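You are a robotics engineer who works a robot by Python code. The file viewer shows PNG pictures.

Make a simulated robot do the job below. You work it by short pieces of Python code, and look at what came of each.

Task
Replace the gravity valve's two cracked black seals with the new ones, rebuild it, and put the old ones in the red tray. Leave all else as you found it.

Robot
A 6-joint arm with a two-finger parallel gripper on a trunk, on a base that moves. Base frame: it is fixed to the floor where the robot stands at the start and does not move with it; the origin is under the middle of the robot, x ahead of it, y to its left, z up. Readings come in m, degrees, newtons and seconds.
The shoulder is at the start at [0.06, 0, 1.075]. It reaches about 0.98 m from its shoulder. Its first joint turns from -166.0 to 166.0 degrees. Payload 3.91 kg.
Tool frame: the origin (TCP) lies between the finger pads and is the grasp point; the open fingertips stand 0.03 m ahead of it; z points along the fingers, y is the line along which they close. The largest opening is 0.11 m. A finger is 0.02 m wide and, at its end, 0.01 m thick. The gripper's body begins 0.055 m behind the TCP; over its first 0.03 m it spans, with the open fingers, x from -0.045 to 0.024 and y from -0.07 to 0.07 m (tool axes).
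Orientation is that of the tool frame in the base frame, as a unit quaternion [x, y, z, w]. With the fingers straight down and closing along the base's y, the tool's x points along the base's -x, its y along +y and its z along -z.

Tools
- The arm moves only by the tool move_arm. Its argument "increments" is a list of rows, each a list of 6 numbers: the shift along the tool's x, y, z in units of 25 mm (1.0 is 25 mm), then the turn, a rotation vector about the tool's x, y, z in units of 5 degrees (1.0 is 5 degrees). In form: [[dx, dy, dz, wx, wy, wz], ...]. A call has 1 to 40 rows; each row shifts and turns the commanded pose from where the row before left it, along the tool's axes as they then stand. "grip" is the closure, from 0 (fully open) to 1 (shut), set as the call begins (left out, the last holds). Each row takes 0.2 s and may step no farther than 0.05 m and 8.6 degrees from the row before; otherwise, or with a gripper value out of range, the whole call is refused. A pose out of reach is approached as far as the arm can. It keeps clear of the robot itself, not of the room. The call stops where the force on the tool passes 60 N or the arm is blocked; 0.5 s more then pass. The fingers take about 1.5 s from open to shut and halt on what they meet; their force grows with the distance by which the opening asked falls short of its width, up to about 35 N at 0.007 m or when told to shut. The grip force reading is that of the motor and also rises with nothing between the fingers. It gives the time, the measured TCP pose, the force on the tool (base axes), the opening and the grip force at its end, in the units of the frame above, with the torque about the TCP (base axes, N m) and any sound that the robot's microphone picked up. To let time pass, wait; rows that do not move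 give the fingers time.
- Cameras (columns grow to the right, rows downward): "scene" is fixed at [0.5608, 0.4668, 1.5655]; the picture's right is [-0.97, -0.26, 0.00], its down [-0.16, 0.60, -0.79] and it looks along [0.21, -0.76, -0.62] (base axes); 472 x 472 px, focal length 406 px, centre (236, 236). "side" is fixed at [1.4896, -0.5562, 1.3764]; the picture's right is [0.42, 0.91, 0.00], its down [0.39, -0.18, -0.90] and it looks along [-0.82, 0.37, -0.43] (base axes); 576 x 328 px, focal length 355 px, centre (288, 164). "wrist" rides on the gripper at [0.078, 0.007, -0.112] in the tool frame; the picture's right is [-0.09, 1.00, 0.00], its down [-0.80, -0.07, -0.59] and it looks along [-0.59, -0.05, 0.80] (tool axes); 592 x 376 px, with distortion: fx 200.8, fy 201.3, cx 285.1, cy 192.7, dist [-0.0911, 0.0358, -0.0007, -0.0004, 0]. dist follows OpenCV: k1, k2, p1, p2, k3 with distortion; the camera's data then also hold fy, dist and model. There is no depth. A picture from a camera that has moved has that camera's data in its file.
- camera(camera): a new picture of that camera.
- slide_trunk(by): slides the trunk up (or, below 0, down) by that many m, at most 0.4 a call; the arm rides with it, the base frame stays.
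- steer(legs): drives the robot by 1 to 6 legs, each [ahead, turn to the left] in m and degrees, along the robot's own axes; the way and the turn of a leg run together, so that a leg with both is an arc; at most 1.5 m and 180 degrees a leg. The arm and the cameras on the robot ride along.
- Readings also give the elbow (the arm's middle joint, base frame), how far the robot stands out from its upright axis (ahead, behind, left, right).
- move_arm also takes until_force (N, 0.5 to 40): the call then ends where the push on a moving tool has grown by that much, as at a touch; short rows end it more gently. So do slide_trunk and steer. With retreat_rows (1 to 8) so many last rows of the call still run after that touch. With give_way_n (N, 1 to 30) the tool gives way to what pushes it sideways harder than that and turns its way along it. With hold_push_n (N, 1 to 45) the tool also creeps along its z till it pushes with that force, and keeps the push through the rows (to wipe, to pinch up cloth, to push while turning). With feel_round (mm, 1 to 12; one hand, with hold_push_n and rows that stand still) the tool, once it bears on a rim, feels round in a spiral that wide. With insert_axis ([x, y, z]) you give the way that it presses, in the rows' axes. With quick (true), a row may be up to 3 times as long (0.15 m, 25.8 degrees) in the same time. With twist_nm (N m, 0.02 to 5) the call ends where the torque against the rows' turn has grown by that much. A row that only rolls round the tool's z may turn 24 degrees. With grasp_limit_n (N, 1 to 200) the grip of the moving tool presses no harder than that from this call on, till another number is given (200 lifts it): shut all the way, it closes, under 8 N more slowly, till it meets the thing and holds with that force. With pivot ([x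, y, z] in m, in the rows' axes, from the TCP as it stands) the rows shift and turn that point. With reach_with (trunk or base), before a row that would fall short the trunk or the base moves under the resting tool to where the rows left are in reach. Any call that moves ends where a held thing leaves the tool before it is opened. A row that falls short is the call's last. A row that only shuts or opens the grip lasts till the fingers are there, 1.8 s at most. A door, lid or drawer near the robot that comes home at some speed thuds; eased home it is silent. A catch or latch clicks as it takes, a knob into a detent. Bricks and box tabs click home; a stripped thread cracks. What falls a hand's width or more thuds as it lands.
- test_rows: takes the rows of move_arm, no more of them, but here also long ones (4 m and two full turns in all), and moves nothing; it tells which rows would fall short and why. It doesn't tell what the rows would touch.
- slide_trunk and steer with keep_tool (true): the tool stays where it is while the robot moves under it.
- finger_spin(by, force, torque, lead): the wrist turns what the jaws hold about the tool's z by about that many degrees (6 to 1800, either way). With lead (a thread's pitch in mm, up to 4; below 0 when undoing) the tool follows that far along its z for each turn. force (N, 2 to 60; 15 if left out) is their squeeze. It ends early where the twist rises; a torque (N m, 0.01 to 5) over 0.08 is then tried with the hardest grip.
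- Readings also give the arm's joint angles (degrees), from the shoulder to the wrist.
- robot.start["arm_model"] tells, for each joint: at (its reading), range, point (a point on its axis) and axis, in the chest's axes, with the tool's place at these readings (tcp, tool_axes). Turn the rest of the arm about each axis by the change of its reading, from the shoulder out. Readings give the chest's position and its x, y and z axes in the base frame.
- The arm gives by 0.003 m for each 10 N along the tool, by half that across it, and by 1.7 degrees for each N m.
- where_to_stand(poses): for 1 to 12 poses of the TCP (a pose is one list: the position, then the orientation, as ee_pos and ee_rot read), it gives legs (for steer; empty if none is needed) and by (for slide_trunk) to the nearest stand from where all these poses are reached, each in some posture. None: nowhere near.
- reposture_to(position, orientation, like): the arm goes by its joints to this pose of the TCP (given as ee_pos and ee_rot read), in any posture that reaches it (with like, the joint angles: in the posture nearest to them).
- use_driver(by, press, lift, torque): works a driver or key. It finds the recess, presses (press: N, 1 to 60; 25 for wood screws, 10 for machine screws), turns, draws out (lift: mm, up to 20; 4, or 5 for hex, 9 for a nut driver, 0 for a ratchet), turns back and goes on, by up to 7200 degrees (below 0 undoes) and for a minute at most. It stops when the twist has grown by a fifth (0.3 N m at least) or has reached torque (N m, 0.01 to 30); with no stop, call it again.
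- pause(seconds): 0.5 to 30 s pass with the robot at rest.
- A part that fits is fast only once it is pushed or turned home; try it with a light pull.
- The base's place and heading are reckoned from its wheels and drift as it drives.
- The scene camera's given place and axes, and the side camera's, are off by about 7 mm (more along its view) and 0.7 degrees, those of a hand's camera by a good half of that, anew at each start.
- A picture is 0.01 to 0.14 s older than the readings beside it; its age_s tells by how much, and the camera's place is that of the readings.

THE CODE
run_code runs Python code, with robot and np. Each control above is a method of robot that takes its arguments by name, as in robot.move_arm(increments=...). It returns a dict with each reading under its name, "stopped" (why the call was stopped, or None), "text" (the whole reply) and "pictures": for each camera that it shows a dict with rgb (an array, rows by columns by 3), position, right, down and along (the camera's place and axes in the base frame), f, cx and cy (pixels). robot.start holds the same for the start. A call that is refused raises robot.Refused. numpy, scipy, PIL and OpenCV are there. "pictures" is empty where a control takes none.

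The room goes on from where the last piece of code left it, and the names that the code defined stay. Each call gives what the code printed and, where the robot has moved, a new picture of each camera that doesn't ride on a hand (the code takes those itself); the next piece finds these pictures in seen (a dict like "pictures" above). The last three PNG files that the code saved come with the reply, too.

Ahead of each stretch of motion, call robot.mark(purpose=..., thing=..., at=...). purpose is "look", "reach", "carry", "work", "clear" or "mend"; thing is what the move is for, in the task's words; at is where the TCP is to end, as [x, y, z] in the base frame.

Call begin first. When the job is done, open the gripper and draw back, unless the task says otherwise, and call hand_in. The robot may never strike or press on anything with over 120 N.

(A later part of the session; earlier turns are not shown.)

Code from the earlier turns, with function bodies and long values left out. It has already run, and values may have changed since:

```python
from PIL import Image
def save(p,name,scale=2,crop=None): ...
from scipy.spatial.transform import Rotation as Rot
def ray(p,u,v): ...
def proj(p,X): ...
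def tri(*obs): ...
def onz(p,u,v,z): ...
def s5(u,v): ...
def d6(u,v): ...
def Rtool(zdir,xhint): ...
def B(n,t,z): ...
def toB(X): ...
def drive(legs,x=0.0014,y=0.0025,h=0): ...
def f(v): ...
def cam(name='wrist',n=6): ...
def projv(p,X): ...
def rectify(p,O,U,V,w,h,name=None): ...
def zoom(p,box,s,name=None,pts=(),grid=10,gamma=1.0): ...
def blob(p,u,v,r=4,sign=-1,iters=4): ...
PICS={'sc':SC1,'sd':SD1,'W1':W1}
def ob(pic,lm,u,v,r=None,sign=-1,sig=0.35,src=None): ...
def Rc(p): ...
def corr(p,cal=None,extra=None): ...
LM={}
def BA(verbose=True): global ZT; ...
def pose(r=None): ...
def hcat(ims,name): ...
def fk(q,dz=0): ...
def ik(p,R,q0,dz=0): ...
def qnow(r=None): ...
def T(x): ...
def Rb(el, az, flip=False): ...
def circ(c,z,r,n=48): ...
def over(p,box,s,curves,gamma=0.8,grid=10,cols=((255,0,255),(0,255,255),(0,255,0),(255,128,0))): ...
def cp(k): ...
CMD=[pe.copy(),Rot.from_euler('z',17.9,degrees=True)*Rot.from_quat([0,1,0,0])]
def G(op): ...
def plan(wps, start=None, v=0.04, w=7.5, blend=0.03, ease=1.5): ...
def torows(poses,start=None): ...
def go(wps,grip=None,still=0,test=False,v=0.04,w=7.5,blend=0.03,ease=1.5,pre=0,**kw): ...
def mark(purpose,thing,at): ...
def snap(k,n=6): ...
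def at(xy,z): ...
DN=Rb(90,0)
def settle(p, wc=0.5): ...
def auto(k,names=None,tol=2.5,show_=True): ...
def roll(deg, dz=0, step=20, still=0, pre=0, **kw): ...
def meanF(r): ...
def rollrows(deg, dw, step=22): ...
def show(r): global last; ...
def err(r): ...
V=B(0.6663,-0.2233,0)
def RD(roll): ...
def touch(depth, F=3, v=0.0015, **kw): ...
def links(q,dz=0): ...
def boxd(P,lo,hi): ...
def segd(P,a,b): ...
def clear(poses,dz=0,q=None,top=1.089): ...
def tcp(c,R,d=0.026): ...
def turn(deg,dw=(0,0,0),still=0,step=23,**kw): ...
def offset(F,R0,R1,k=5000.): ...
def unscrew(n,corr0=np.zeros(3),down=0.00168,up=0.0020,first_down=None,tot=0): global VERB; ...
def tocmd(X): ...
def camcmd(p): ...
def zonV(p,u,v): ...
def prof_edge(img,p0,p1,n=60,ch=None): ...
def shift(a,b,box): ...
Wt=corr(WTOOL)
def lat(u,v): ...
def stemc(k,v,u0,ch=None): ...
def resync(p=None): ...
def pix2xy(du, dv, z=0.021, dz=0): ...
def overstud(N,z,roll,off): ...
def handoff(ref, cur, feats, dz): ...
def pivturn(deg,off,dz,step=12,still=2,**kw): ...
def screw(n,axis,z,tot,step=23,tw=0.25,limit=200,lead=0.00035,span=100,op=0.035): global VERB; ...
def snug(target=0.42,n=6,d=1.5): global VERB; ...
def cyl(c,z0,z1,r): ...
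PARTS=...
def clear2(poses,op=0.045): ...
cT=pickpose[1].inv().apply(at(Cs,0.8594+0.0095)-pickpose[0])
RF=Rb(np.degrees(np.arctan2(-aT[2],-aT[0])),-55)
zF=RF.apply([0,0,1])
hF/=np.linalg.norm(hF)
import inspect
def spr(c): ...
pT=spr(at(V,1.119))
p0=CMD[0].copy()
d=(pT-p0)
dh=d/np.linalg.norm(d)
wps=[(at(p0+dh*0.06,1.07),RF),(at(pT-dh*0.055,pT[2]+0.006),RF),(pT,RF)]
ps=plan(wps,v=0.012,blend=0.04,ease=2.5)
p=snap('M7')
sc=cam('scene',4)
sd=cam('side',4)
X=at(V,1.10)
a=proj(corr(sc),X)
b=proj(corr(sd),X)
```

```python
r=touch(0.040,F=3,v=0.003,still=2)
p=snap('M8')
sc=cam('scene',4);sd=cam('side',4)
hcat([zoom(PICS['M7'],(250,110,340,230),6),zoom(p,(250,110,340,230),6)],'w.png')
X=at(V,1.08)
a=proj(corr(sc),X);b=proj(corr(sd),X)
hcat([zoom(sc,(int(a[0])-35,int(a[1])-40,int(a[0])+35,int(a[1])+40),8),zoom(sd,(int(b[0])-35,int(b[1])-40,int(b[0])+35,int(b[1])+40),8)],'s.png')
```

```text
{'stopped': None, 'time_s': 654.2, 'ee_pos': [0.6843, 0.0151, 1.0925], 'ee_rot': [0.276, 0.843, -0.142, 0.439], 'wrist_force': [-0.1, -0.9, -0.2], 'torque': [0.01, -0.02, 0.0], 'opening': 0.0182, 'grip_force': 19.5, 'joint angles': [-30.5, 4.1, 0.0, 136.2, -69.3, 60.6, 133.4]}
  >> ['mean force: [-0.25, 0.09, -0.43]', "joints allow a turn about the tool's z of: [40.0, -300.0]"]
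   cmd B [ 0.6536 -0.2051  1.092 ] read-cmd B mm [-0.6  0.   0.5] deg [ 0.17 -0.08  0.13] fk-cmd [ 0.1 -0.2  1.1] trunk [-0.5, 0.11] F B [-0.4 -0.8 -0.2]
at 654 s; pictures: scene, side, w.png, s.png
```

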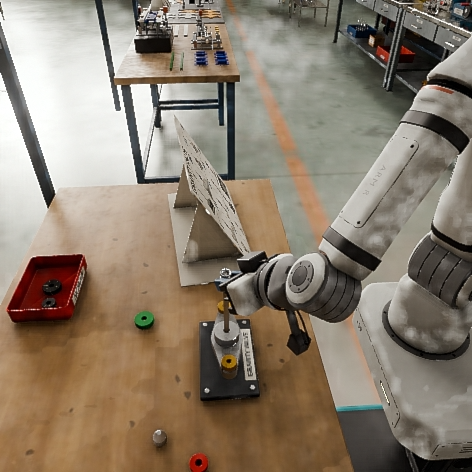

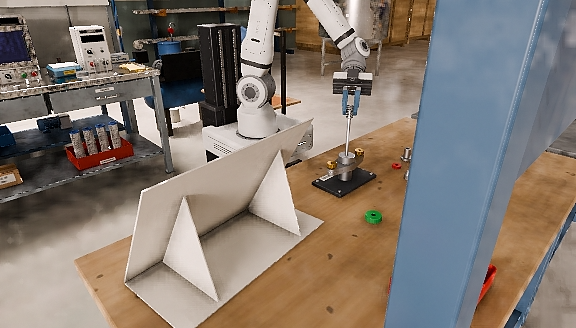

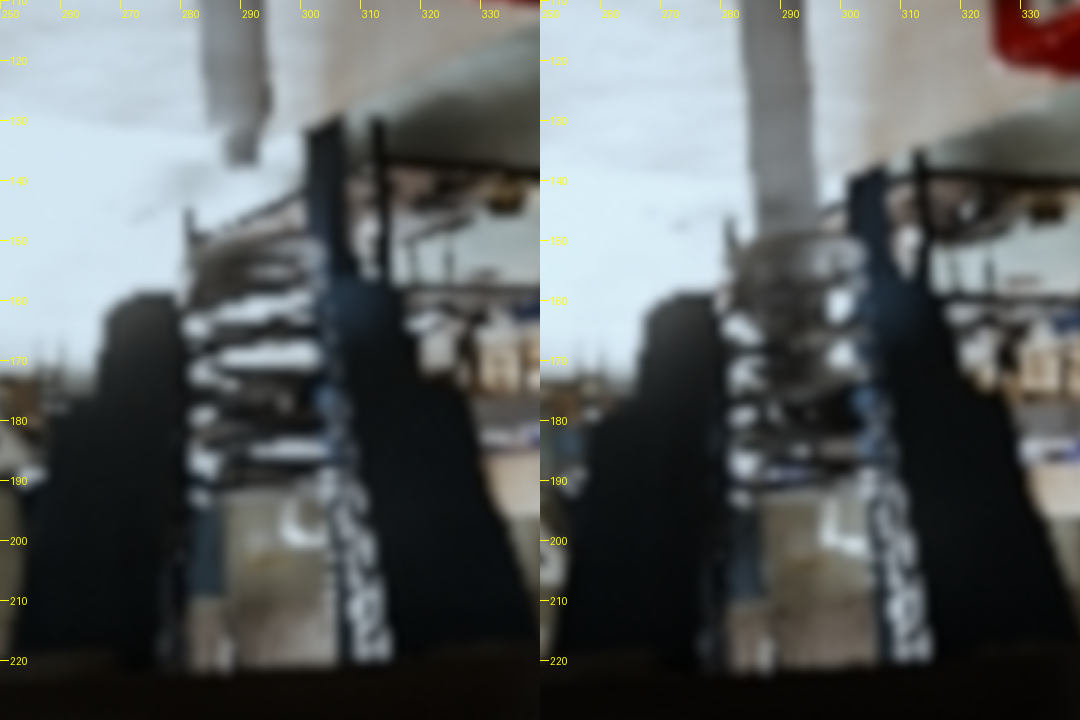

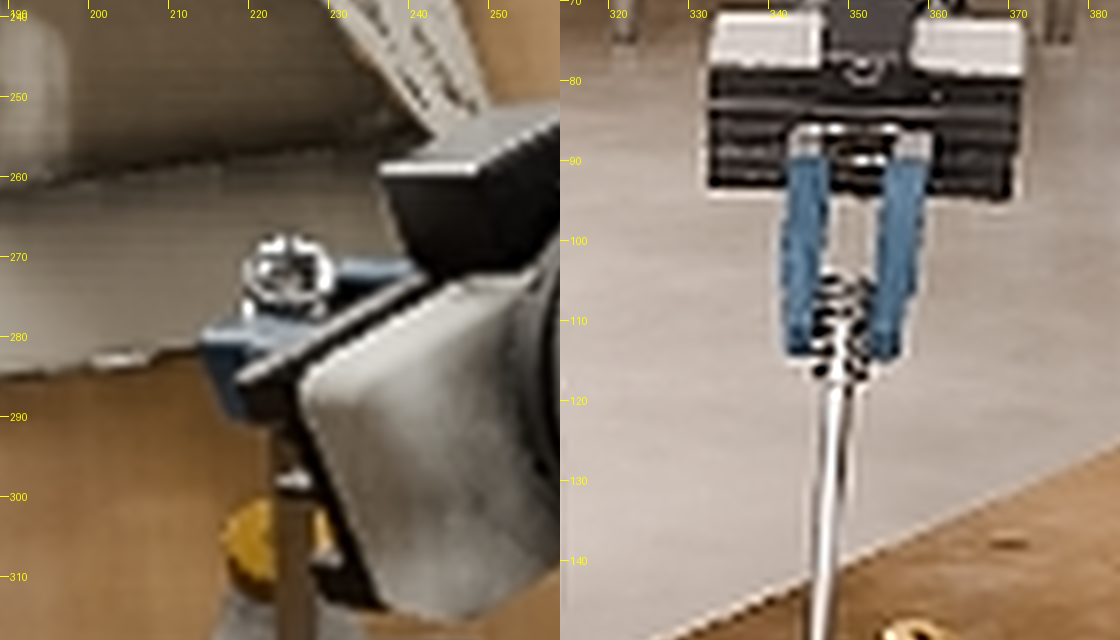

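```python
p0=CMD[0].copy()
wps=[(at(p0,0.985),RF,0.005),(at(p0,0.9755),RF,0.0015)]
ps=plan(wps,v=0.005,ease=0);clear(ps)
r=go(wps,v=0.005,ease=0,until_force=2.5,still=2)
p=snap('M9')
if r['stopped']: resync(p)
sc=cam('scene',4);sd=cam('side',4)
hcat([zoom(PICS['M8'],(250,110,340,230),6),zoom(p,(250,110,340,230),6)],'w.png')
X=at(V,0.96)
a=proj(corr(sc),X);b=proj(corr(sd),X)
hcat([zoom(sc,(int(a[0])-35,int(a[1])-40,int(a[0])+35,int(a[1])+40),8),zoom(sd,(int(b[0])-35,int(b[1])-40,int(b[0])+35,int(b[1])+40),8)],'s.png')
```

```text
n 30 stem mm {'upper': 294, 'fore': 131, 'wrist': 90, 'body': 47, 'box': 39, 'cam': 115} sign 240 body ikerr 0 qmin [-31.   5. 136. -82.  55. 134.] qmax [-31.  21. 140. -70.  60. 158.] dq [0. 1. 1. 1. 1. 2.]
{'stopped': "stopped in row 30: the force on the tool changed by as much as was asked; the commanded pose now lies on the row's line, as far along as the tool got", 'time_s': 660.8, 'ee_pos': [0.6844, 0.0152, 0.9781], 'ee_rot': [0.276, 0.843, -0.142, 0.439], 'wrist_force': [-0.5, -0.1, 0.8], 'torque': [-0.01, 0.0, 0.0], 'opening': 0.0182, 'grip_force': 19.5, 'joint angles': [-30.5, 20.9, 0.0, 140.5, -82.3, 55.4, 157.5]}
  >> ["joints allow a turn about the tool's z of: [10.0, -330.0]", "stopped in row 30: the force on the tool changed by as much as was asked; the commanded pose now lies on the row's line, as far along as the tool got"]
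   cmd B [ 0.6536 -0.2051  0.9755] read-cmd B mm [-0.4  0.1  2.6] deg [ 0.17 -0.08  0.13] fk-cmd [ 0.2 -0.3  3.7] trunk [-0.5, 0.11] F B [-0.5  0.1  0.8]
   !! STOPPED: CMD reset to reading
   resync mm [ 0.2 -0.3  0.4] deg [ 0.07 -0.09  0.07]
at 661 s; pictures: scene, side, w.png, s.png
```

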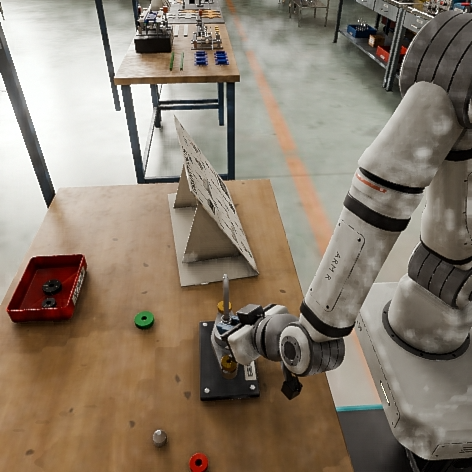

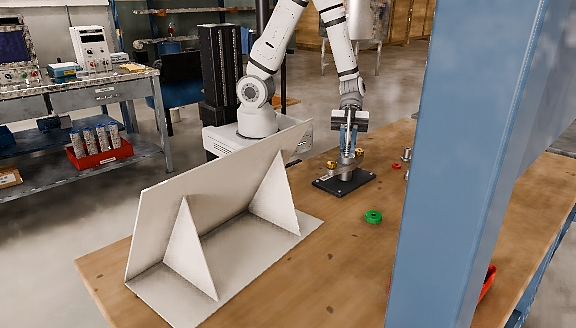

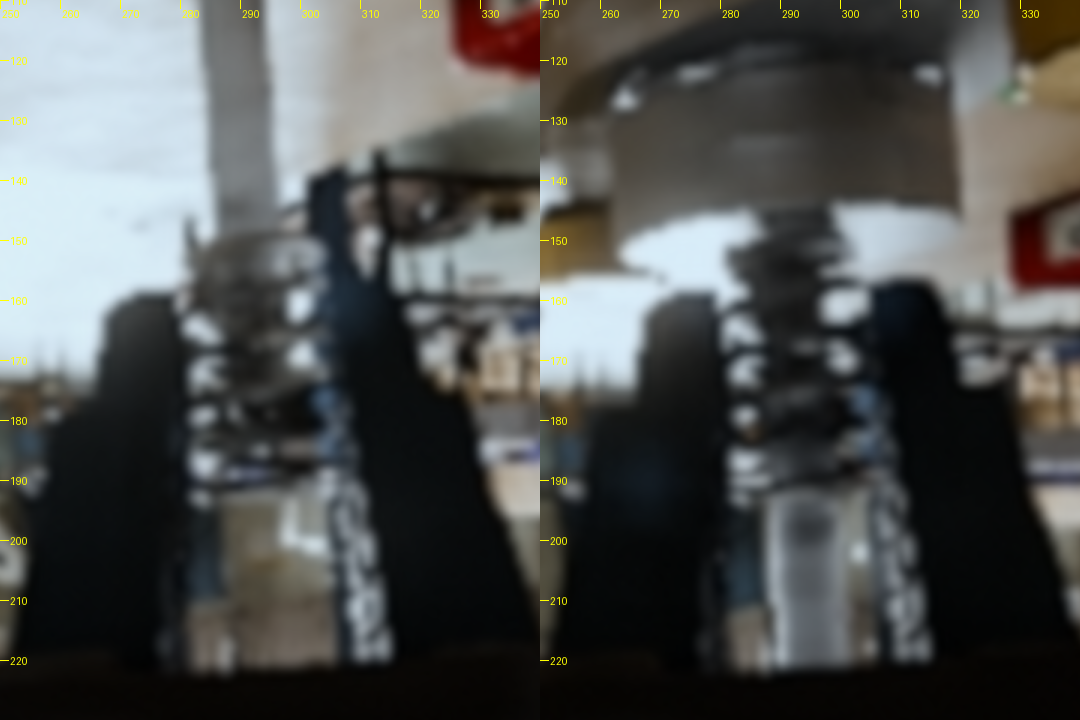

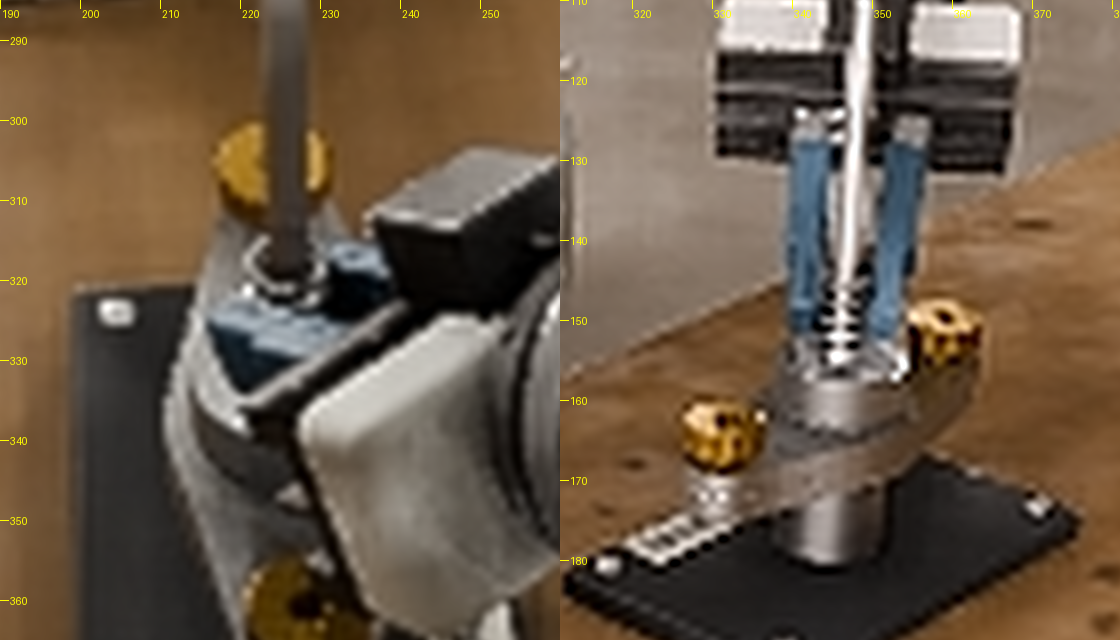

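```python
for k in ['sleeve_on','sleeve_up','sleeve_bench','W13','red_on','red_up','red_bench','seal_on','seal_up','bell_on','bell_up','bell_bench','W7','tipfree','W6']:
    P=PICS[k]
    print(k,toB(P['cmd'][0]) if 'cmd' in P else None,toB(P['read'][0]) if 'read' in P else None, np.round(np.degrees((DN.inv()*P['cmd'][1]).as_rotvec()),1) if 'cmd' in P else None)
print(list(PARTS), {k:toB(v) for k,v in LM.items()})
p0=CMD[0].copy()
Pslv=B(0.714,0.0552,0)
wps=[(p0-zF*0.06,RF,0.02),(B(0.66,-0.05,1.04),Rot.from_rotvec((RD(0)*RF.inv()).as_rotvec()*0.55)*RF,0.03),(at(Pslv,1.0),RD(0),0.03),(at(Pslv,0.955),RD(0),0.02)]
print(np.degrees((RD(0)*RF.inv()).magnitude()))
ps=plan(wps,w=7.5);clear(ps);clear2(ps,0.036)
go(wps,test=True)
hcat([zoom(PICS[k],(230,90,360,240),3) for k in ['sleeve_on','sleeve_up','sleeve_bench']],'w.png')
```

```text
sleeve_on [ 0.6663 -0.2233  1.039 ] [ 0.6674 -0.2234  1.0396] [0. 0. 0.]
sleeve_up [ 0.6663 -0.2233  1.162 ] [ 0.6657 -0.2226  1.1616] [0. 0. 0.]
sleeve_bench [0.715 0.055 0.916] [0.7147 0.0555 0.9162] [0. 0. 0.]
W13 [ 0.6378 -0.1893  1.0155] [ 0.6374 -0.1901  1.0145] [ 18.7 -40.2  47.6]
red_on [ 0.6663 -0.2233  1.0535] [ 0.6668 -0.2231  1.0544] [0. 0. 0.]
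red_up [ 0.6663 -0.2233  1.135 ] [ 0.6669 -0.2225  1.1359] [0. 0. 0.]
red_bench [ 0.725  -0.025   0.8907] [ 0.723  -0.0246  0.8908] [0. 0. 0.]
seal_on [ 0.6663 -0.2233  1.062 ] [ 0.6666 -0.2232  1.0649] [0. 0. 0.]
seal_up [ 0.6663 -0.2233  1.135 ] [ 0.6657 -0.2226  1.1353] [0. 0. 0.]
bell_on [ 0.6663 -0.2233  1.079 ] [ 0.6677 -0.2227  1.0779] [0. 0. 0.]
bell_up [ 0.6663 -0.2233  1.14  ] [ 0.6668 -0.222   1.1402] [0. 0. 0.]
bell_bench [0.79  0.025 0.894] [0.7897 0.0261 0.8936] [0. 0. 0.]
W7 [ 0.79   -0.07    0.8941] [ 0.7887 -0.0683  0.894 ] [  0.   0. -70.]
tipfree [ 0.6669 -0.2232  1.1238] [ 0.6655 -0.2235  1.1251] [   0.   -0. -160.]
W6 [ 0.666  -0.2233  1.1513] [ 0.6656 -0.2243  1.1516] [   0.   -0. -160.]
['nutL', 'boss', 'tip', 'bell', 'red', 'sleeve', 'plate'] {'blue': array([ 0.9985, -0.2646,  0.867 ]), 'green': array([ 0.8399, -0.3294,  0.8715]), 'k1': array([ 0.5252, -0.3977,  0.8594]), 'k10': array([ 0.8493, -0.4181,  0.8594]), 'k11': array([ 0.8002, -0.5839,  0.8594]), 'k12': array([ 0.9488, -0.6256,  0.8594]), 'k13': array([ 0.952 , -0.1361,  0.8594]), 'k14': array([ 1.0023, -0.0671,  0.8594]), 'k15': array([ 0.8093, -0.2772,  0.8594]), 'k3': array([ 0.5773, -0.2481,  0.8594]), 'k4': array([ 0.5581, -0.2092,  0.8594]), 'k6': array([ 0.7639, -0.184 ,  0.8594]), 'k7': array([ 0.7435, -0.1499,  0.8594]), 'k8': array([ 0.8391, -0.1019,  0.8594]), 'k9': array([ 0.8563, -0.5153,  0.8594]), 'nutL': array([ 0.6662, -0.1585,  0.9425]), 'nutR': array([ 0.6663, -0.2885,  0.9425]), 'sBL': array([ 0.7079, -0.1474,  0.8734]), 'sBR': array([ 0.7086, -0.3012,  0.8734]), 'sFL': array([ 0.6238, -0.1475,  0.8734]), 'sFR': array([ 0.6247, -0.3007,  0.8735]), 'signB': array([ 0.7642, -0.4294,  0.8622]), 'tiptop': array([ 0.667 , -0.2237,  1.1092])}
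76.26278132009945
  n 17 stem mm {'upper': 267, 'fore': 137, 'wrist': 97, 'body': 53, 'box': 45, 'cam': 121} sign 246 body ikerr 0 qmin [-39.  10. 103. -81.  43.  33.] qmax [-32.  32. 141.  -0.  58. 157.] dq [ 3.  4.  5.  9.  3. 12.]
  parts mm {'nutL': 28, 'boss': 11, 'tip': 106, 'bell': 55, 'red': 62, 'sleeve': 24, 'plate': 102} lowest body z 0.954
17 every row is in reach
at 661 s; pictures: scene, side, w.png
```

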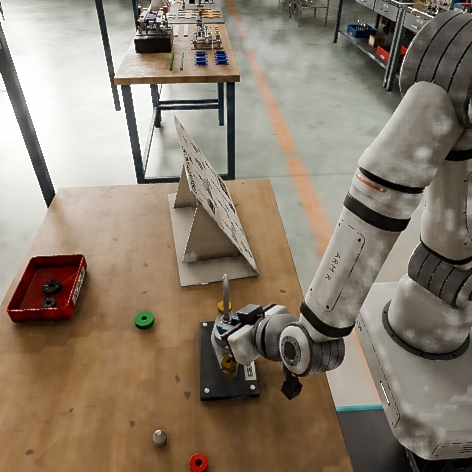

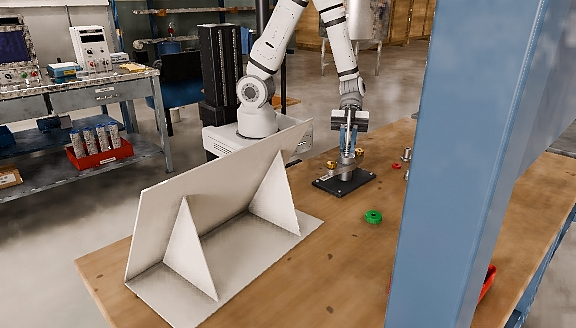

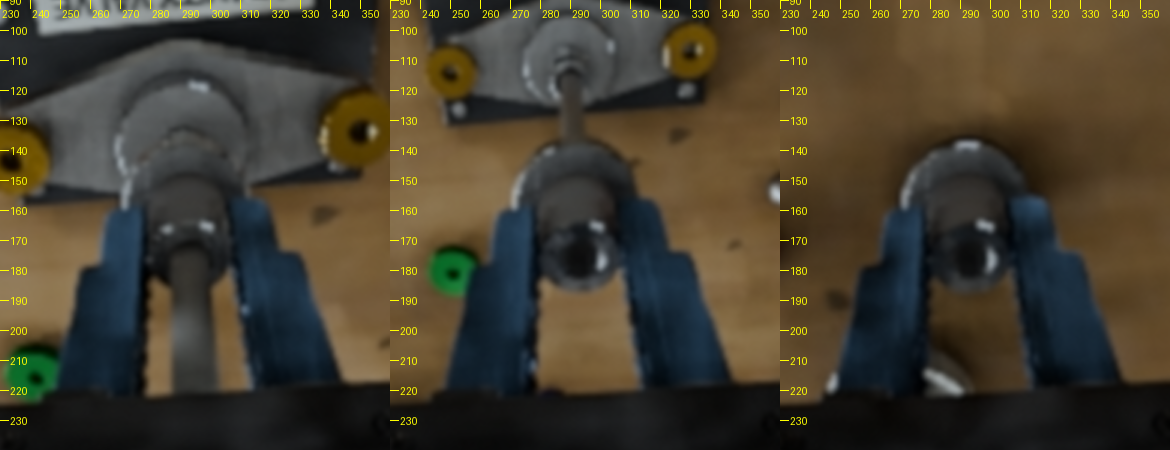

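```python
mark('clear','spring',p0-zF*0.06)
go([],grip=G(0.036),still=2)
mark('reach','sleeve',at(Pslv,0.9155))
wps=[(p0-zF*0.06,RF,0.015),(B(0.66,-0.05,1.04),Rot.from_rotvec((RD(0)*RF.inv()).as_rotvec()*0.55)*RF,0.03),(at(Pslv,1.0),RD(0),0.03),(at(Pslv,0.945),RD(0),0.02)]
r=go(wps,w=6.5,still=1)
p=snap('slv_pre')
Q=cp('slv_pre') if False else corr(p)
im1=over(Q,(230,70,360,220),5,[circ(Pslv,0.8994,0.0115),circ(Pslv,0.8594,0.021)])
sc=cam('scene',4);sd=cam('side',4)
X=at(V,0.96)
a=proj(corr(sc),X);b=proj(corr(sd),X)
im1.save('w.png')
hcat([zoom(sc,(int(a[0])-35,int(a[1])-40,int(a[0])+35,int(a[1])+40),8),zoom(sd,(int(b[0])-35,int(b[1])-40,int(b[0])+35,int(b[1])+40),8)],'s.png')
```

```text
{'stopped': None, 'time_s': 661.5, 'ee_pos': [0.6845, 0.0153, 0.9779], 'ee_rot': [0.277, 0.843, -0.143, 0.439], 'wrist_force': [-0.4, 0.5, 0.3], 'torque': [0.07, -0.03, 0.0], 'opening': 0.0362, 'grip_force': 0.0, 'joint angles': [-30.5, 20.9, 0.0, 140.5, -82.3, 55.4, 157.5]}
  >> ['mean force: [0.07, -0.36, 0.24]', "joints allow a turn about the tool's z of: [10.0, -330.0]"]
   cmd B [ 0.6533 -0.2053  0.9785] read-cmd B mm [-0.1  0.3 -0.6] deg [ 0.07  0.04 -0.08] fk-cmd [ 0.5 -0.1  0.6] trunk [-0.5, 0.11] F B [-0.2  0.6  0.3]
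{'stopped': None, 'time_s': 665.7, 'ee_pos': [0.6586, 0.2831, 0.9447], 'ee_rot': [-0.162, 0.987, -0.003, 0.002], 'wrist_force': [-0.5, 0.0, -0.2], 'torque': [0.02, 0.01, 0.02], 'opening': 0.0362, 'grip_force': 0.0, 'joint angles': [-33.7, 32.7, 0.0, 103.7, -0.4, 43.7, 33.4]}
  >> ["joints allow a turn about the tool's z of: [140.0, -200.0]"]
   cmd B [0.714  0.0552 0.945 ] read-cmd B mm [ 0.6  1.8 -0.3] deg [-0.38 -0.17 -0.06] fk-cmd [ 0.2 -0.3 -0.5] trunk [-0.5, 0.11] F B [-0.5  0.2 -0.2]
at 666 s; pictures: scene, side, w.png, s.png
```

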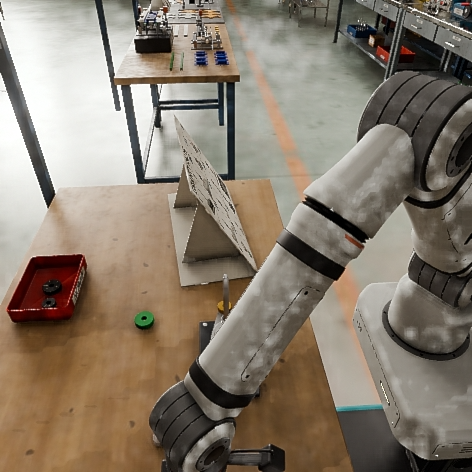

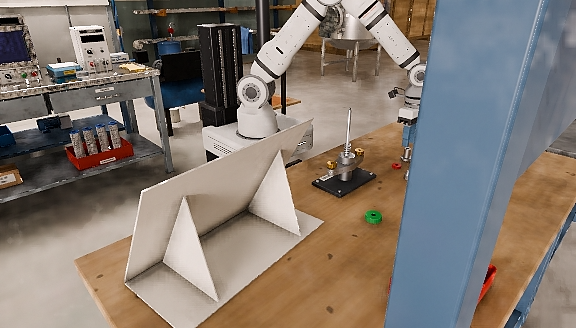

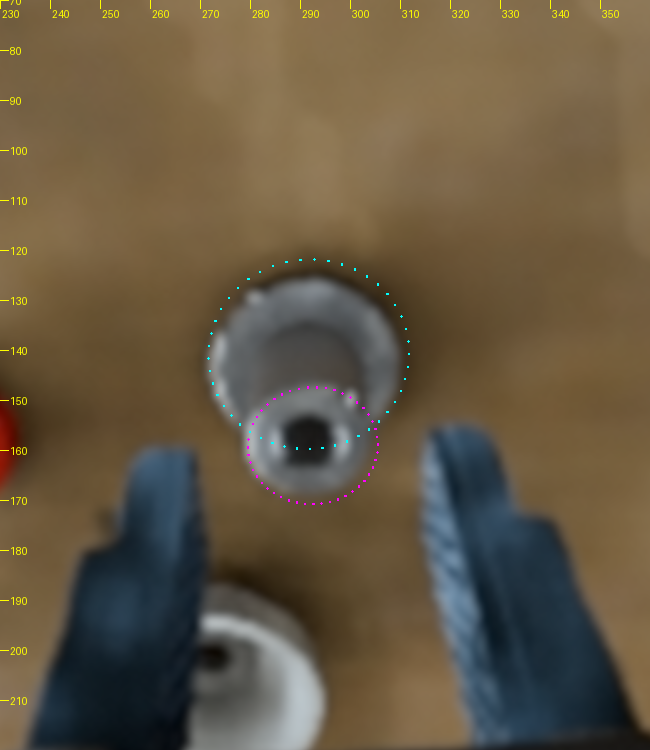

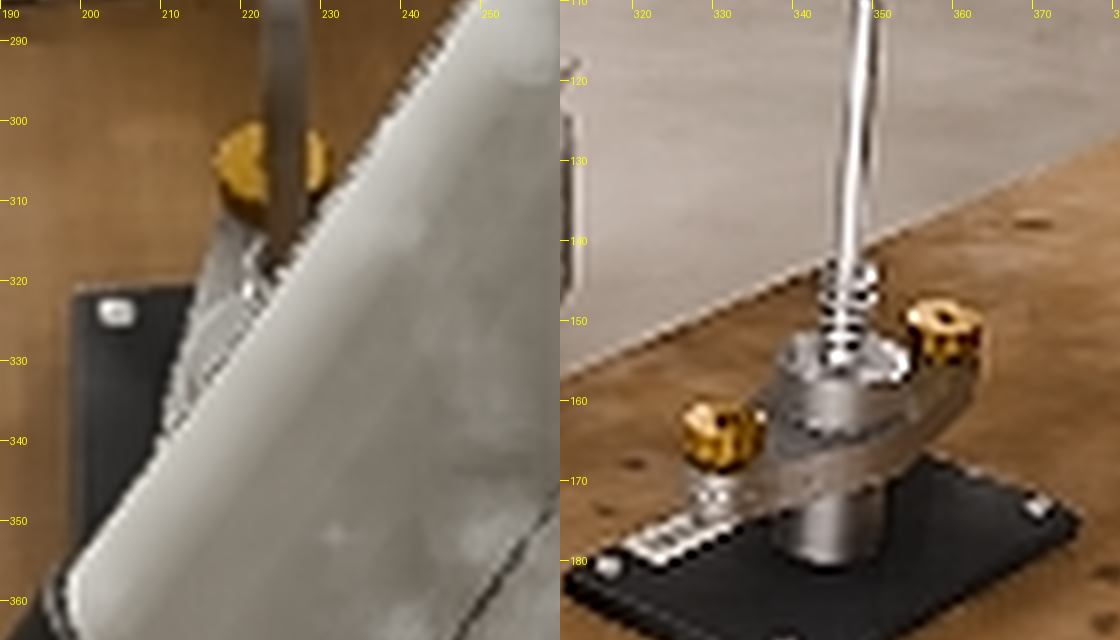

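```python
def toolxy(u,v,z):
    o,d=ray(Wt,u,v);return (o+d*(z-o[2])/d[2])[:2]*1000
h=blob(p,291.3,158,r=6);h0=blob(PICS['sleeve_bench'],293,175,r=6)
print(h,h0,toolxy(h[0],h[1],0.945-0.8994),toolxy(h0[0],h0[1],0.916-0.8994))
r=go([(at(Pslv,0.9157),RD(0))],v=0.008,ease=1,still=1)
p=snap('slv_dn')
print(shift(PICS['sleeve_bench'],p,(280,132,305,190)),blob(p,293,175,r=6))
hcat([zoom(PICS[k],(250,120,335,200),6) for k in ['sleeve_bench','slv_dn']],'w.png')
```

```text
(291.58940829948455, 158.04389949880047, 78.55555555555556) (292.7049347094715, 175.61572674915894, 26.194444444444436) [ 1.3584 -0.2461] [ 0.9049 -0.0751]
{'stopped': None, 'time_s': 667.0, 'ee_pos': [0.6596, 0.2816, 0.9157], 'ee_rot': [-0.161, 0.987, -0.003, 0.002], 'wrist_force': [0.3, -0.1, 0.4], 'torque': [0.02, 0.02, -0.01], 'opening': 0.0362, 'grip_force': 0.1, 'joint angles': [-33.7, 35.5, 0.0, 104.3, -0.4, 40.3, 33.4]}
  >> ["joints allow a turn about the tool's z of: [140.0, -200.0]"]
   cmd B [0.714  0.0552 0.9157] read-cmd B mm [1.1 0.1 0. ] deg [-0.38 -0.17 -0.17] fk-cmd [ 0.4 -0.1 -0.1] trunk [-0.5, 0.11] F B [ 0.3 -0.2  0.4]
(-0.21, -1.25, 0.72) (292.565719701612, 173.6197677933835, 51.55555555555556)
at 667 s; pictures: scene, side, w.png
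```

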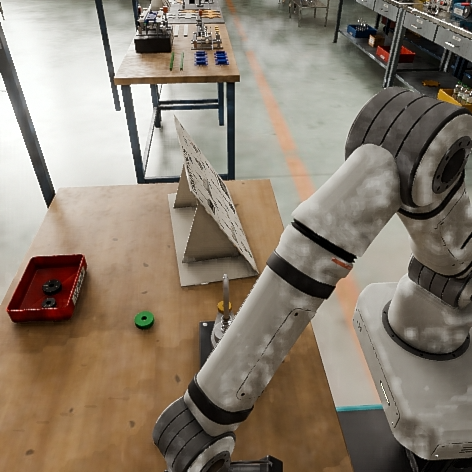

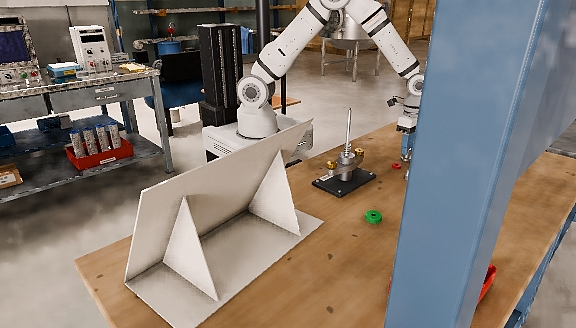

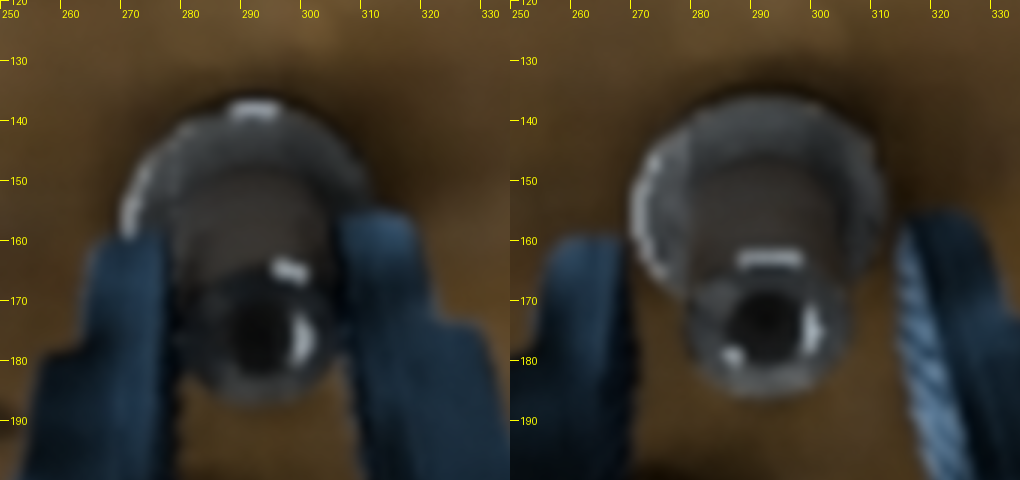

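```python
r=go([],grip=1.0,still=2,grasp_limit_n=22)
p=snap('slv_g')
s=shift(PICS['sleeve_bench'],p,(280,132,305,190));print(s)
off=pix2xy(s[0],s[1],z=0.035);print(off*1000)
offw=RD(0).apply(off)
tgt=at(V-offw if len(V)==3 else at(V,0)-offw,1.160)
p0=CMD[0].copy()
d=tgt-p0;d[2]=0;dh=d/np.linalg.norm(d)
wps=[(at(p0,0.96),RD(0),0.015),(at(p0+dh*0.12,1.12),RD(0),0.02),(at(tgt-dh*0.05,1.170),RD(0),0.02),(tgt,RD(0),0.015)]
ps=plan(wps,blend=0.04,ease=2.5);clear(ps)
for q,R in ps[::3]: print(toB(q),round(q[2]-0.0563,3),round(np.linalg.norm((q-at(V,0))[:2]),3))
hcat([zoom(PICS[k],(250,120,335,200),6) for k in ['sleeve_bench','slv_g']],'w.png')
```

```text
{'stopped': None, 'time_s': 668.2, 'ee_pos': [0.6596, 0.2817, 0.9154], 'ee_rot': [-0.161, 0.987, -0.003, 0.002], 'wrist_force': [-0.2, 1.1, -0.2], 'torque': [0.03, 0.01, 0.0], 'opening': 0.0213, 'grip_force': 19.9, 'joint angles': [-33.7, 35.5, 0.0, 104.2, -0.4, 40.3, 33.4]}
  >> ['mean force: [-0.08, -0.18, 0.1]', "joints allow a turn about the tool's z of: [140.0, -200.0]"]
   cmd B [0.714  0.0552 0.9157] read-cmd B mm [ 1.1  0.2 -0.3] deg [-0.38 -0.17 -0.17] fk-cmd [1.1 0.3 0.4] trunk [-0.5, 0.11] F B [ 0.2  1.1 -0.2]
(-0.41, -1.07, 0.57)
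[ 1.0528 -0.2776  0.    ]
  n 25 stem mm {'upper': 258, 'fore': 208, 'wrist': 165, 'body': 109, 'box': 127, 'cam': 167} sign 171 body ikerr 0 qmin [-34.   1. 104.  -0.  41.   1.] qmax [ -2.  35. 112.  -0.  68.  33.] dq [3. 2. 1. 0. 2. 3.]
[0.714  0.0552 0.92  ] 0.864 0.283
[0.7134 0.0518 0.957 ] 0.901 0.279
[0.7084 0.022  1.0049] 0.949 0.249
[ 0.7025 -0.0133  1.0526] 0.996 0.213
[ 0.6965 -0.0492  1.0999] 1.044 0.177
[ 0.6886 -0.0963  1.1349] 1.079 0.129
[ 0.6796 -0.1498  1.1587] 1.102 0.075
[ 0.6715 -0.1983  1.165 ] 1.109 0.026
[ 0.6674 -0.223   1.16  ] 1.104 0.001
at 668 s; pictures: scene, side, w.png
```

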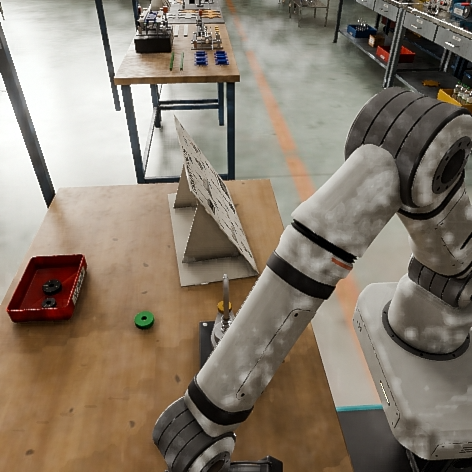

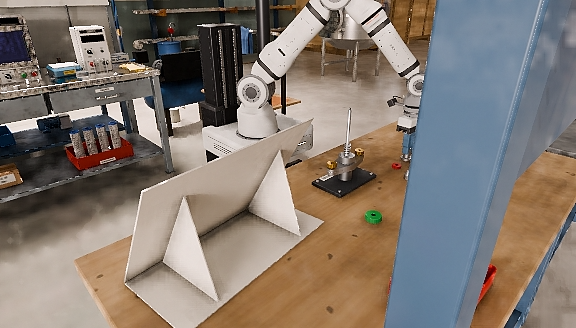

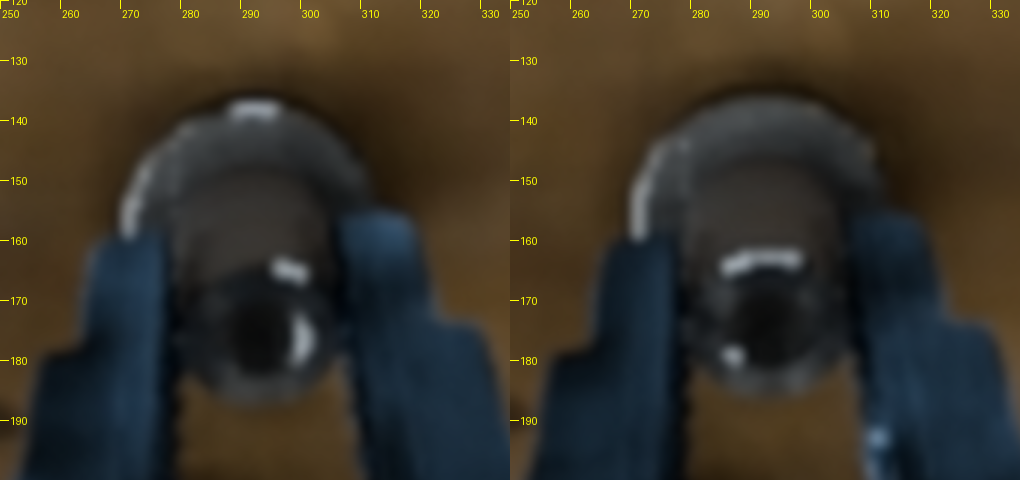

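```python
tgt=at(V,1.162)+B(0.001,0,0)-B(0,0,0)
wps=[(at(p0,0.96),RD(0),0.015),(at(p0+dh*0.12,1.12),RD(0),0.02),(at(tgt-dh*0.05,1.172),RD(0),0.02),(tgt,RD(0),0.015)]
mark('carry','sleeve',at(V,1.039))
r=go(wps,blend=0.04,ease=2.5,still=2)
p=snap('slv_over')
ref=PICS['sleeve_up']
print('part',shift(ref,p,(280,150,305,190)),shift(ref,p,(270,140,312,160)))
print('nuts',shift(ref,p,(238,102,262,126)),shift(ref,p,(318,95,342,119)),'boss',shift(ref,p,(272,94,308,126)),'stem',shift(ref,p,(280,112,302,134)))
hcat([zoom(PICS[k],(235,85,345,200),5) for k in ['sleeve_up','slv_over']],'w.png')
```

```text
{'stopped': None, 'time_s': 673.7, 'ee_pos': [0.7023, 0.0019, 1.1617], 'ee_rot': [-0.161, 0.987, -0.003, 0.002], 'wrist_force': [-0.2, 0.5, -1.1], 'torque': [-0.02, -0.02, 0.02], 'opening': 0.0213, 'grip_force': 20.1, 'joint angles': [-2.3, 0.5, 0.0, 112.0, -0.3, 67.3, 1.8]}
  >> ['mean force: [-0.03, -0.14, -1.04]', "joints allow a turn about the tool's z of: [170.0, -170.0]"]
   cmd B [ 0.6673 -0.2233  1.162 ] read-cmd B mm [-1.5 -0.1 -0.3] deg [-0.38 -0.17 -0.17] fk-cmd [-0.1  0.4  1.1] trunk [-0.5, 0.11] F B [-0.   0.5 -1.1]
part (-0.4, -1.03, 0.53) (-0.13, -1.37, 0.83)
nuts (-0.07, -1.61, 0.82) (0.03, -1.32, 0.94) boss (0.12, -1.3, 0.86) stem (-0.2, -1.36, 0.88)
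at 674 s; pictures: scene, side, w.png
```

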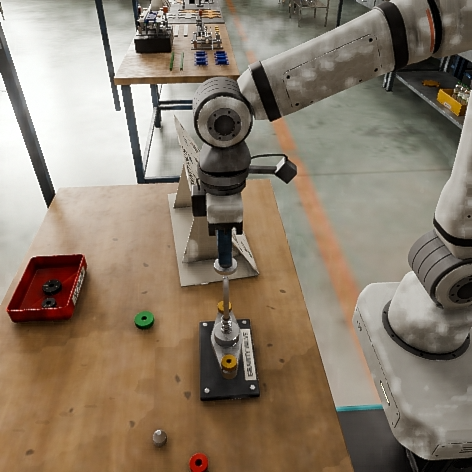

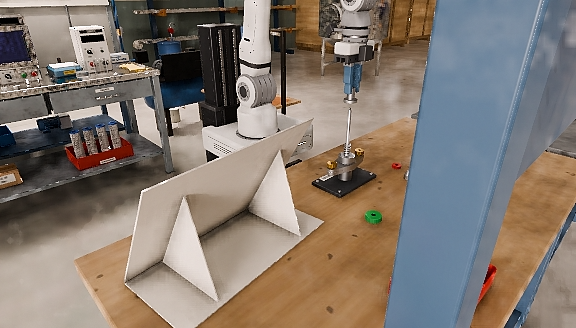

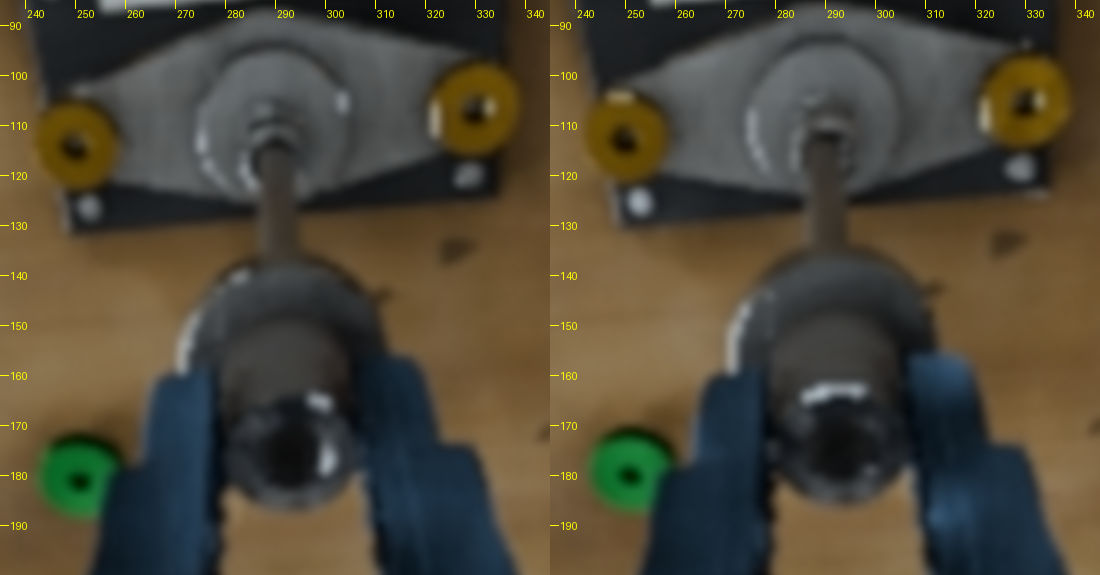

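```python
p1=CMD[0]+B(-0.0004,0,0)-B(0,0,0)
r=go([(at(p1,1.150),RD(0),0.004),(at(p1,1.118),RD(0),0.0025)],ease=0,until_force=4,still=3)
p=snap('slv_in')
print(toB(meanF(r)),shift(PICS['slv_over'],p,(280,150,305,190)))
hcat([zoom(PICS[k],(235,85,345,200),5) for k in ['slv_over','slv_in']],'w.png')
```

```text
{'stopped': None, 'time_s': 677.7, 'ee_pos': [0.7048, 0.0038, 1.1169], 'ee_rot': [-0.161, 0.987, -0.003, 0.002], 'wrist_force': [-0.1, -1.0, -1.6], 'torque': [0.01, 0.02, 0.03], 'opening': 0.0213, 'grip_force': 20.0, 'joint angles': [-2.3, 2.9, 0.0, 116.7, -0.3, 60.3, 1.8]}
  >> ['mean force: [0.26, -0.02, -1.18]', "joints allow a turn about the tool's z of: [170.0, -170.0]"]
   cmd B [ 0.6669 -0.2233  1.118 ] read-cmd B mm [ 1.9  0.9 -1.1] deg [-0.38 -0.17 -0.17] fk-cmd [ 0.8  0.5 -0.2] trunk [-0.5, 0.11] F B [-0.4 -0.9 -1.6]
[ 0.2399 -0.1023 -1.18  ] (0.06, -0.0, 0.84)
at 678 s; pictures: scene, side, w.png
```

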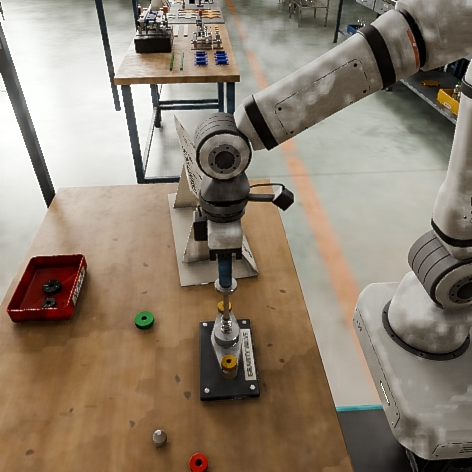

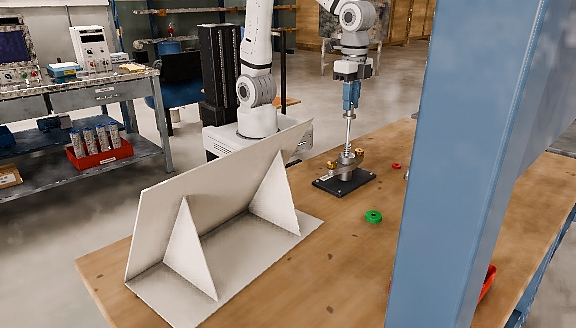

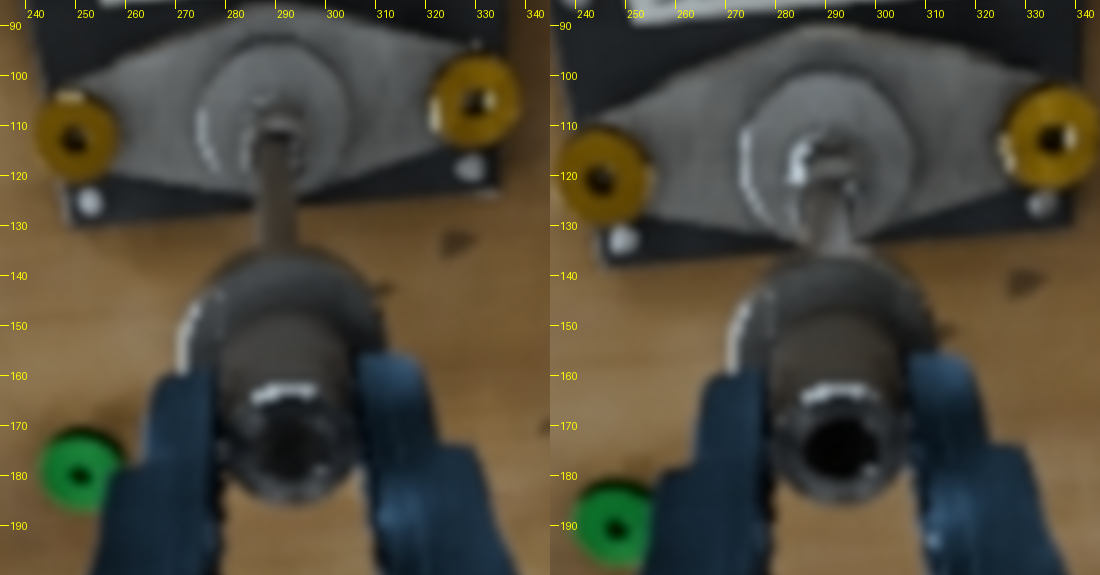

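```python
p1=CMD[0].copy()
r=go([(at(p1,1.047),RD(0),0.005),(at(p1,1.0385),RD(0),0.002)],ease=0,until_force=2.5,still=3)
p=snap('slv_seat')
if r['stopped']: resync(p)
print(toB(meanF(r)),shift(PICS['slv_over'],p,(280,150,305,190)))
sc=cam('scene',4);sd=cam('side',4)
X=at(V,1.0)
a=proj(corr(sc),X);b=proj(corr(sd),X)
hcat([zoom(PICS[k],(235,85,345,200),5) for k in ['sleeve_on','slv_seat']],'w.png')
hcat([zoom(sc,(int(a[0])-35,int(a[1])-40,int(a[0])+35,int(a[1])+40),8),zoom(sd,(int(b[0])-35,int(b[1])-40,int(b[0])+35,int(b[1])+40),8)],'s.png')
```

```text
{'stopped': "stopped in row 2: the force on the tool changed by as much as was asked; the commanded pose now lies on the row's line, as far along as the tool got", 'time_s': 678.7, 'ee_pos': [0.7049, 0.0037, 1.1164], 'ee_rot': [-0.161, 0.987, -0.003, 0.002], 'wrist_force': [0.2, -0.7, -1.2], 'torque': [0.01, -0.02, -0.01], 'opening': 0.0213, 'grip_force': 20.2, 'joint angles': [-2.3, 2.9, 0.0, 116.8, -0.3, 60.2, 1.8]}
  >> ["joints allow a turn about the tool's z of: [170.0, -170.0]", "stopped in row 2: the force on the tool changed by as much as was asked; the commanded pose now lies on the row's line, as far along as the tool got"]
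   cmd B [ 0.6669 -0.2233  1.0385] read-cmd B mm [ 2.   0.8 77.9] deg [-0.38 -0.17 -0.17] fk-cmd [ 0.5  0.5 78.7] trunk [-0.5, 0.11] F B [-0.  -0.7 -1.2]
   !! STOPPED: CMD reset to reading
   resync mm [-1.  -0.6  0.5] deg [-0.43 -0.13 -0.08]
[-0.035  -0.7272 -1.2   ] (0.08, -0.04, 0.83)
at 679 s; pictures: scene, side, w.png, s.png
```

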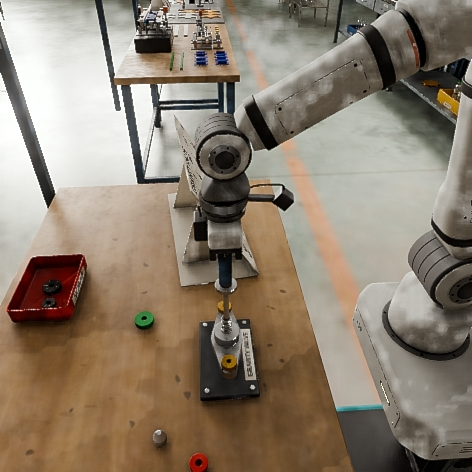

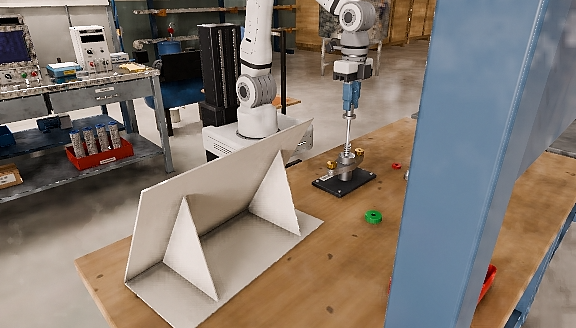

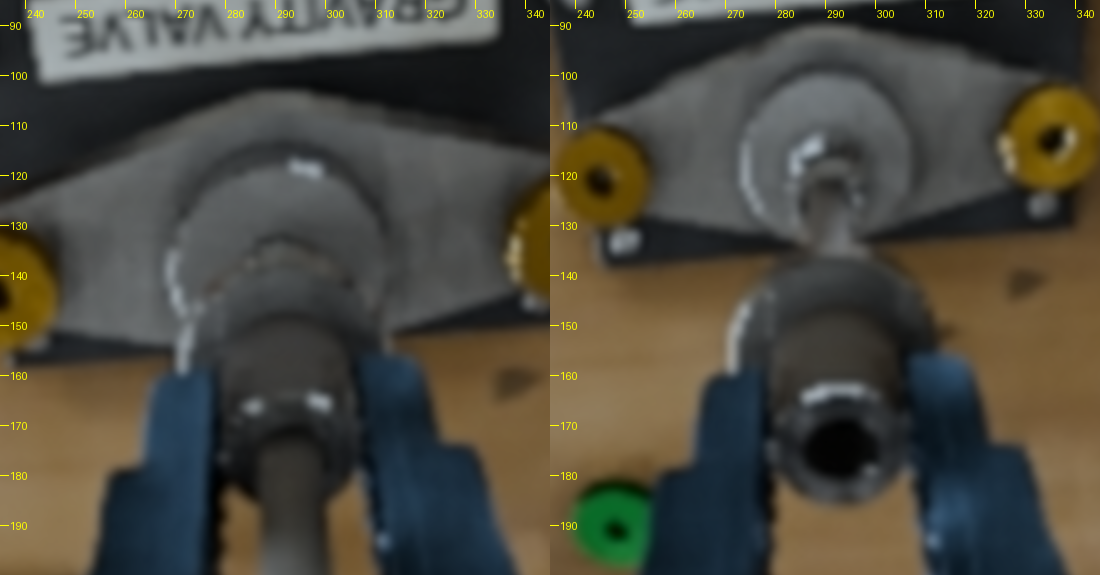

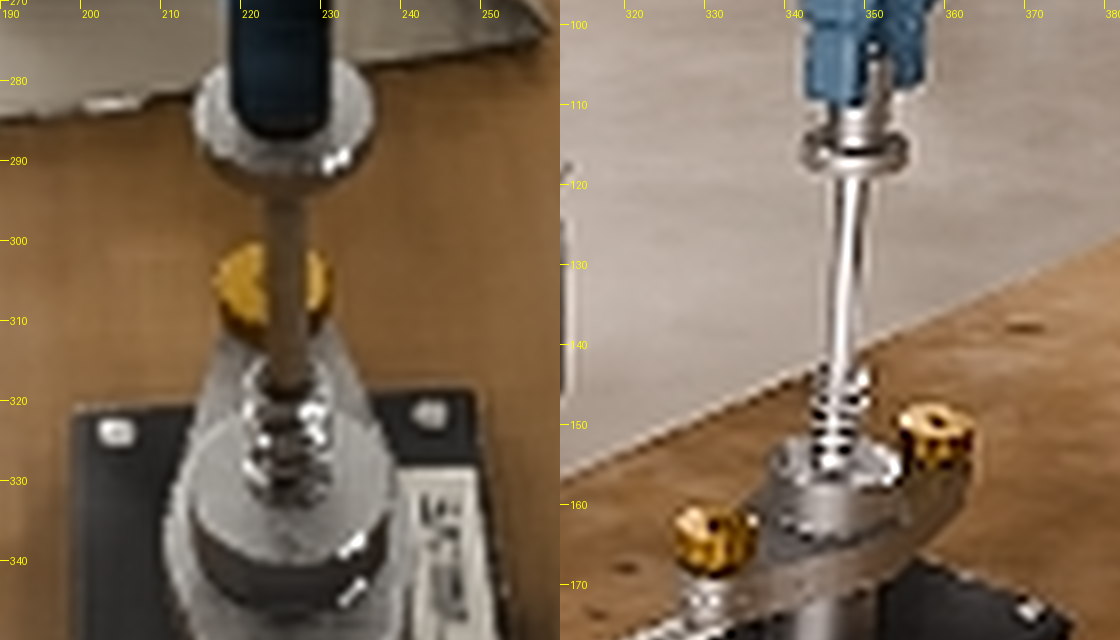

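```python
CMD[:]=[at(p1,1.1168),RD(0)]
r=go([(at(p1,1.047),RD(0),0.0045),(at(p1,1.0385),RD(0),0.002)],ease=1.5,until_force=4,still=3)
p=snap('slv_seat')
print(toB(meanF(r)),shift(PICS['slv_over'],p,(280,150,305,165)))
sc=cam('scene',4);sd=cam('side',4)
X=at(V,1.0)
a=proj(corr(sc),X);b=proj(corr(sd),X)
hcat([zoom(PICS[k],(235,85,345,200),5) for k in ['sleeve_on','slv_seat']],'w.png')
hcat([zoom(sc,(int(a[0])-35,int(a[1])-40,int(a[0])+35,int(a[1])+40),8),zoom(sd,(int(b[0])-35,int(b[1])-40,int(b[0])+35,int(b[1])+40),8)],'s.png')
```

```text
{'stopped': "stopped in row 20: the force on the tool changed by as much as was asked; the commanded pose now lies on the row's line, as far along as the tool got", 'time_s': 683.2, 'ee_pos': [0.7038, 0.0036, 1.0474], 'ee_rot': [-0.161, 0.987, -0.003, 0.002], 'wrist_force': [-0.4, -0.1, -1.0], 'torque': [-0.01, -0.02, -0.03], 'opening': 0.0213, 'grip_force': 19.8, 'joint angles': [-2.2, 8.0, 0.0, 122.8, -0.3, 49.0, 1.9]}
  >> ["joints allow a turn about the tool's z of: [170.0, -170.0]", "stopped in row 20: the force on the tool changed by as much as was asked; the commanded pose now lies on the row's line, as far along as the tool got"]
   cmd B [ 0.6669 -0.2233  1.0385] read-cmd B mm [0.9 1.1 8.9] deg [-0.38 -0.17 -0.17] fk-cmd [ 0.7 -0.1  9.3] trunk [-0.5, 0.11] F B [-0.4  0.  -1. ]
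   !! STOPPED: CMD reset to reading
[-0.4109  0.0335 -1.    ] (0.11, 0.04, 0.97)
at 683 s; pictures: scene, side, w.png, s.png
```

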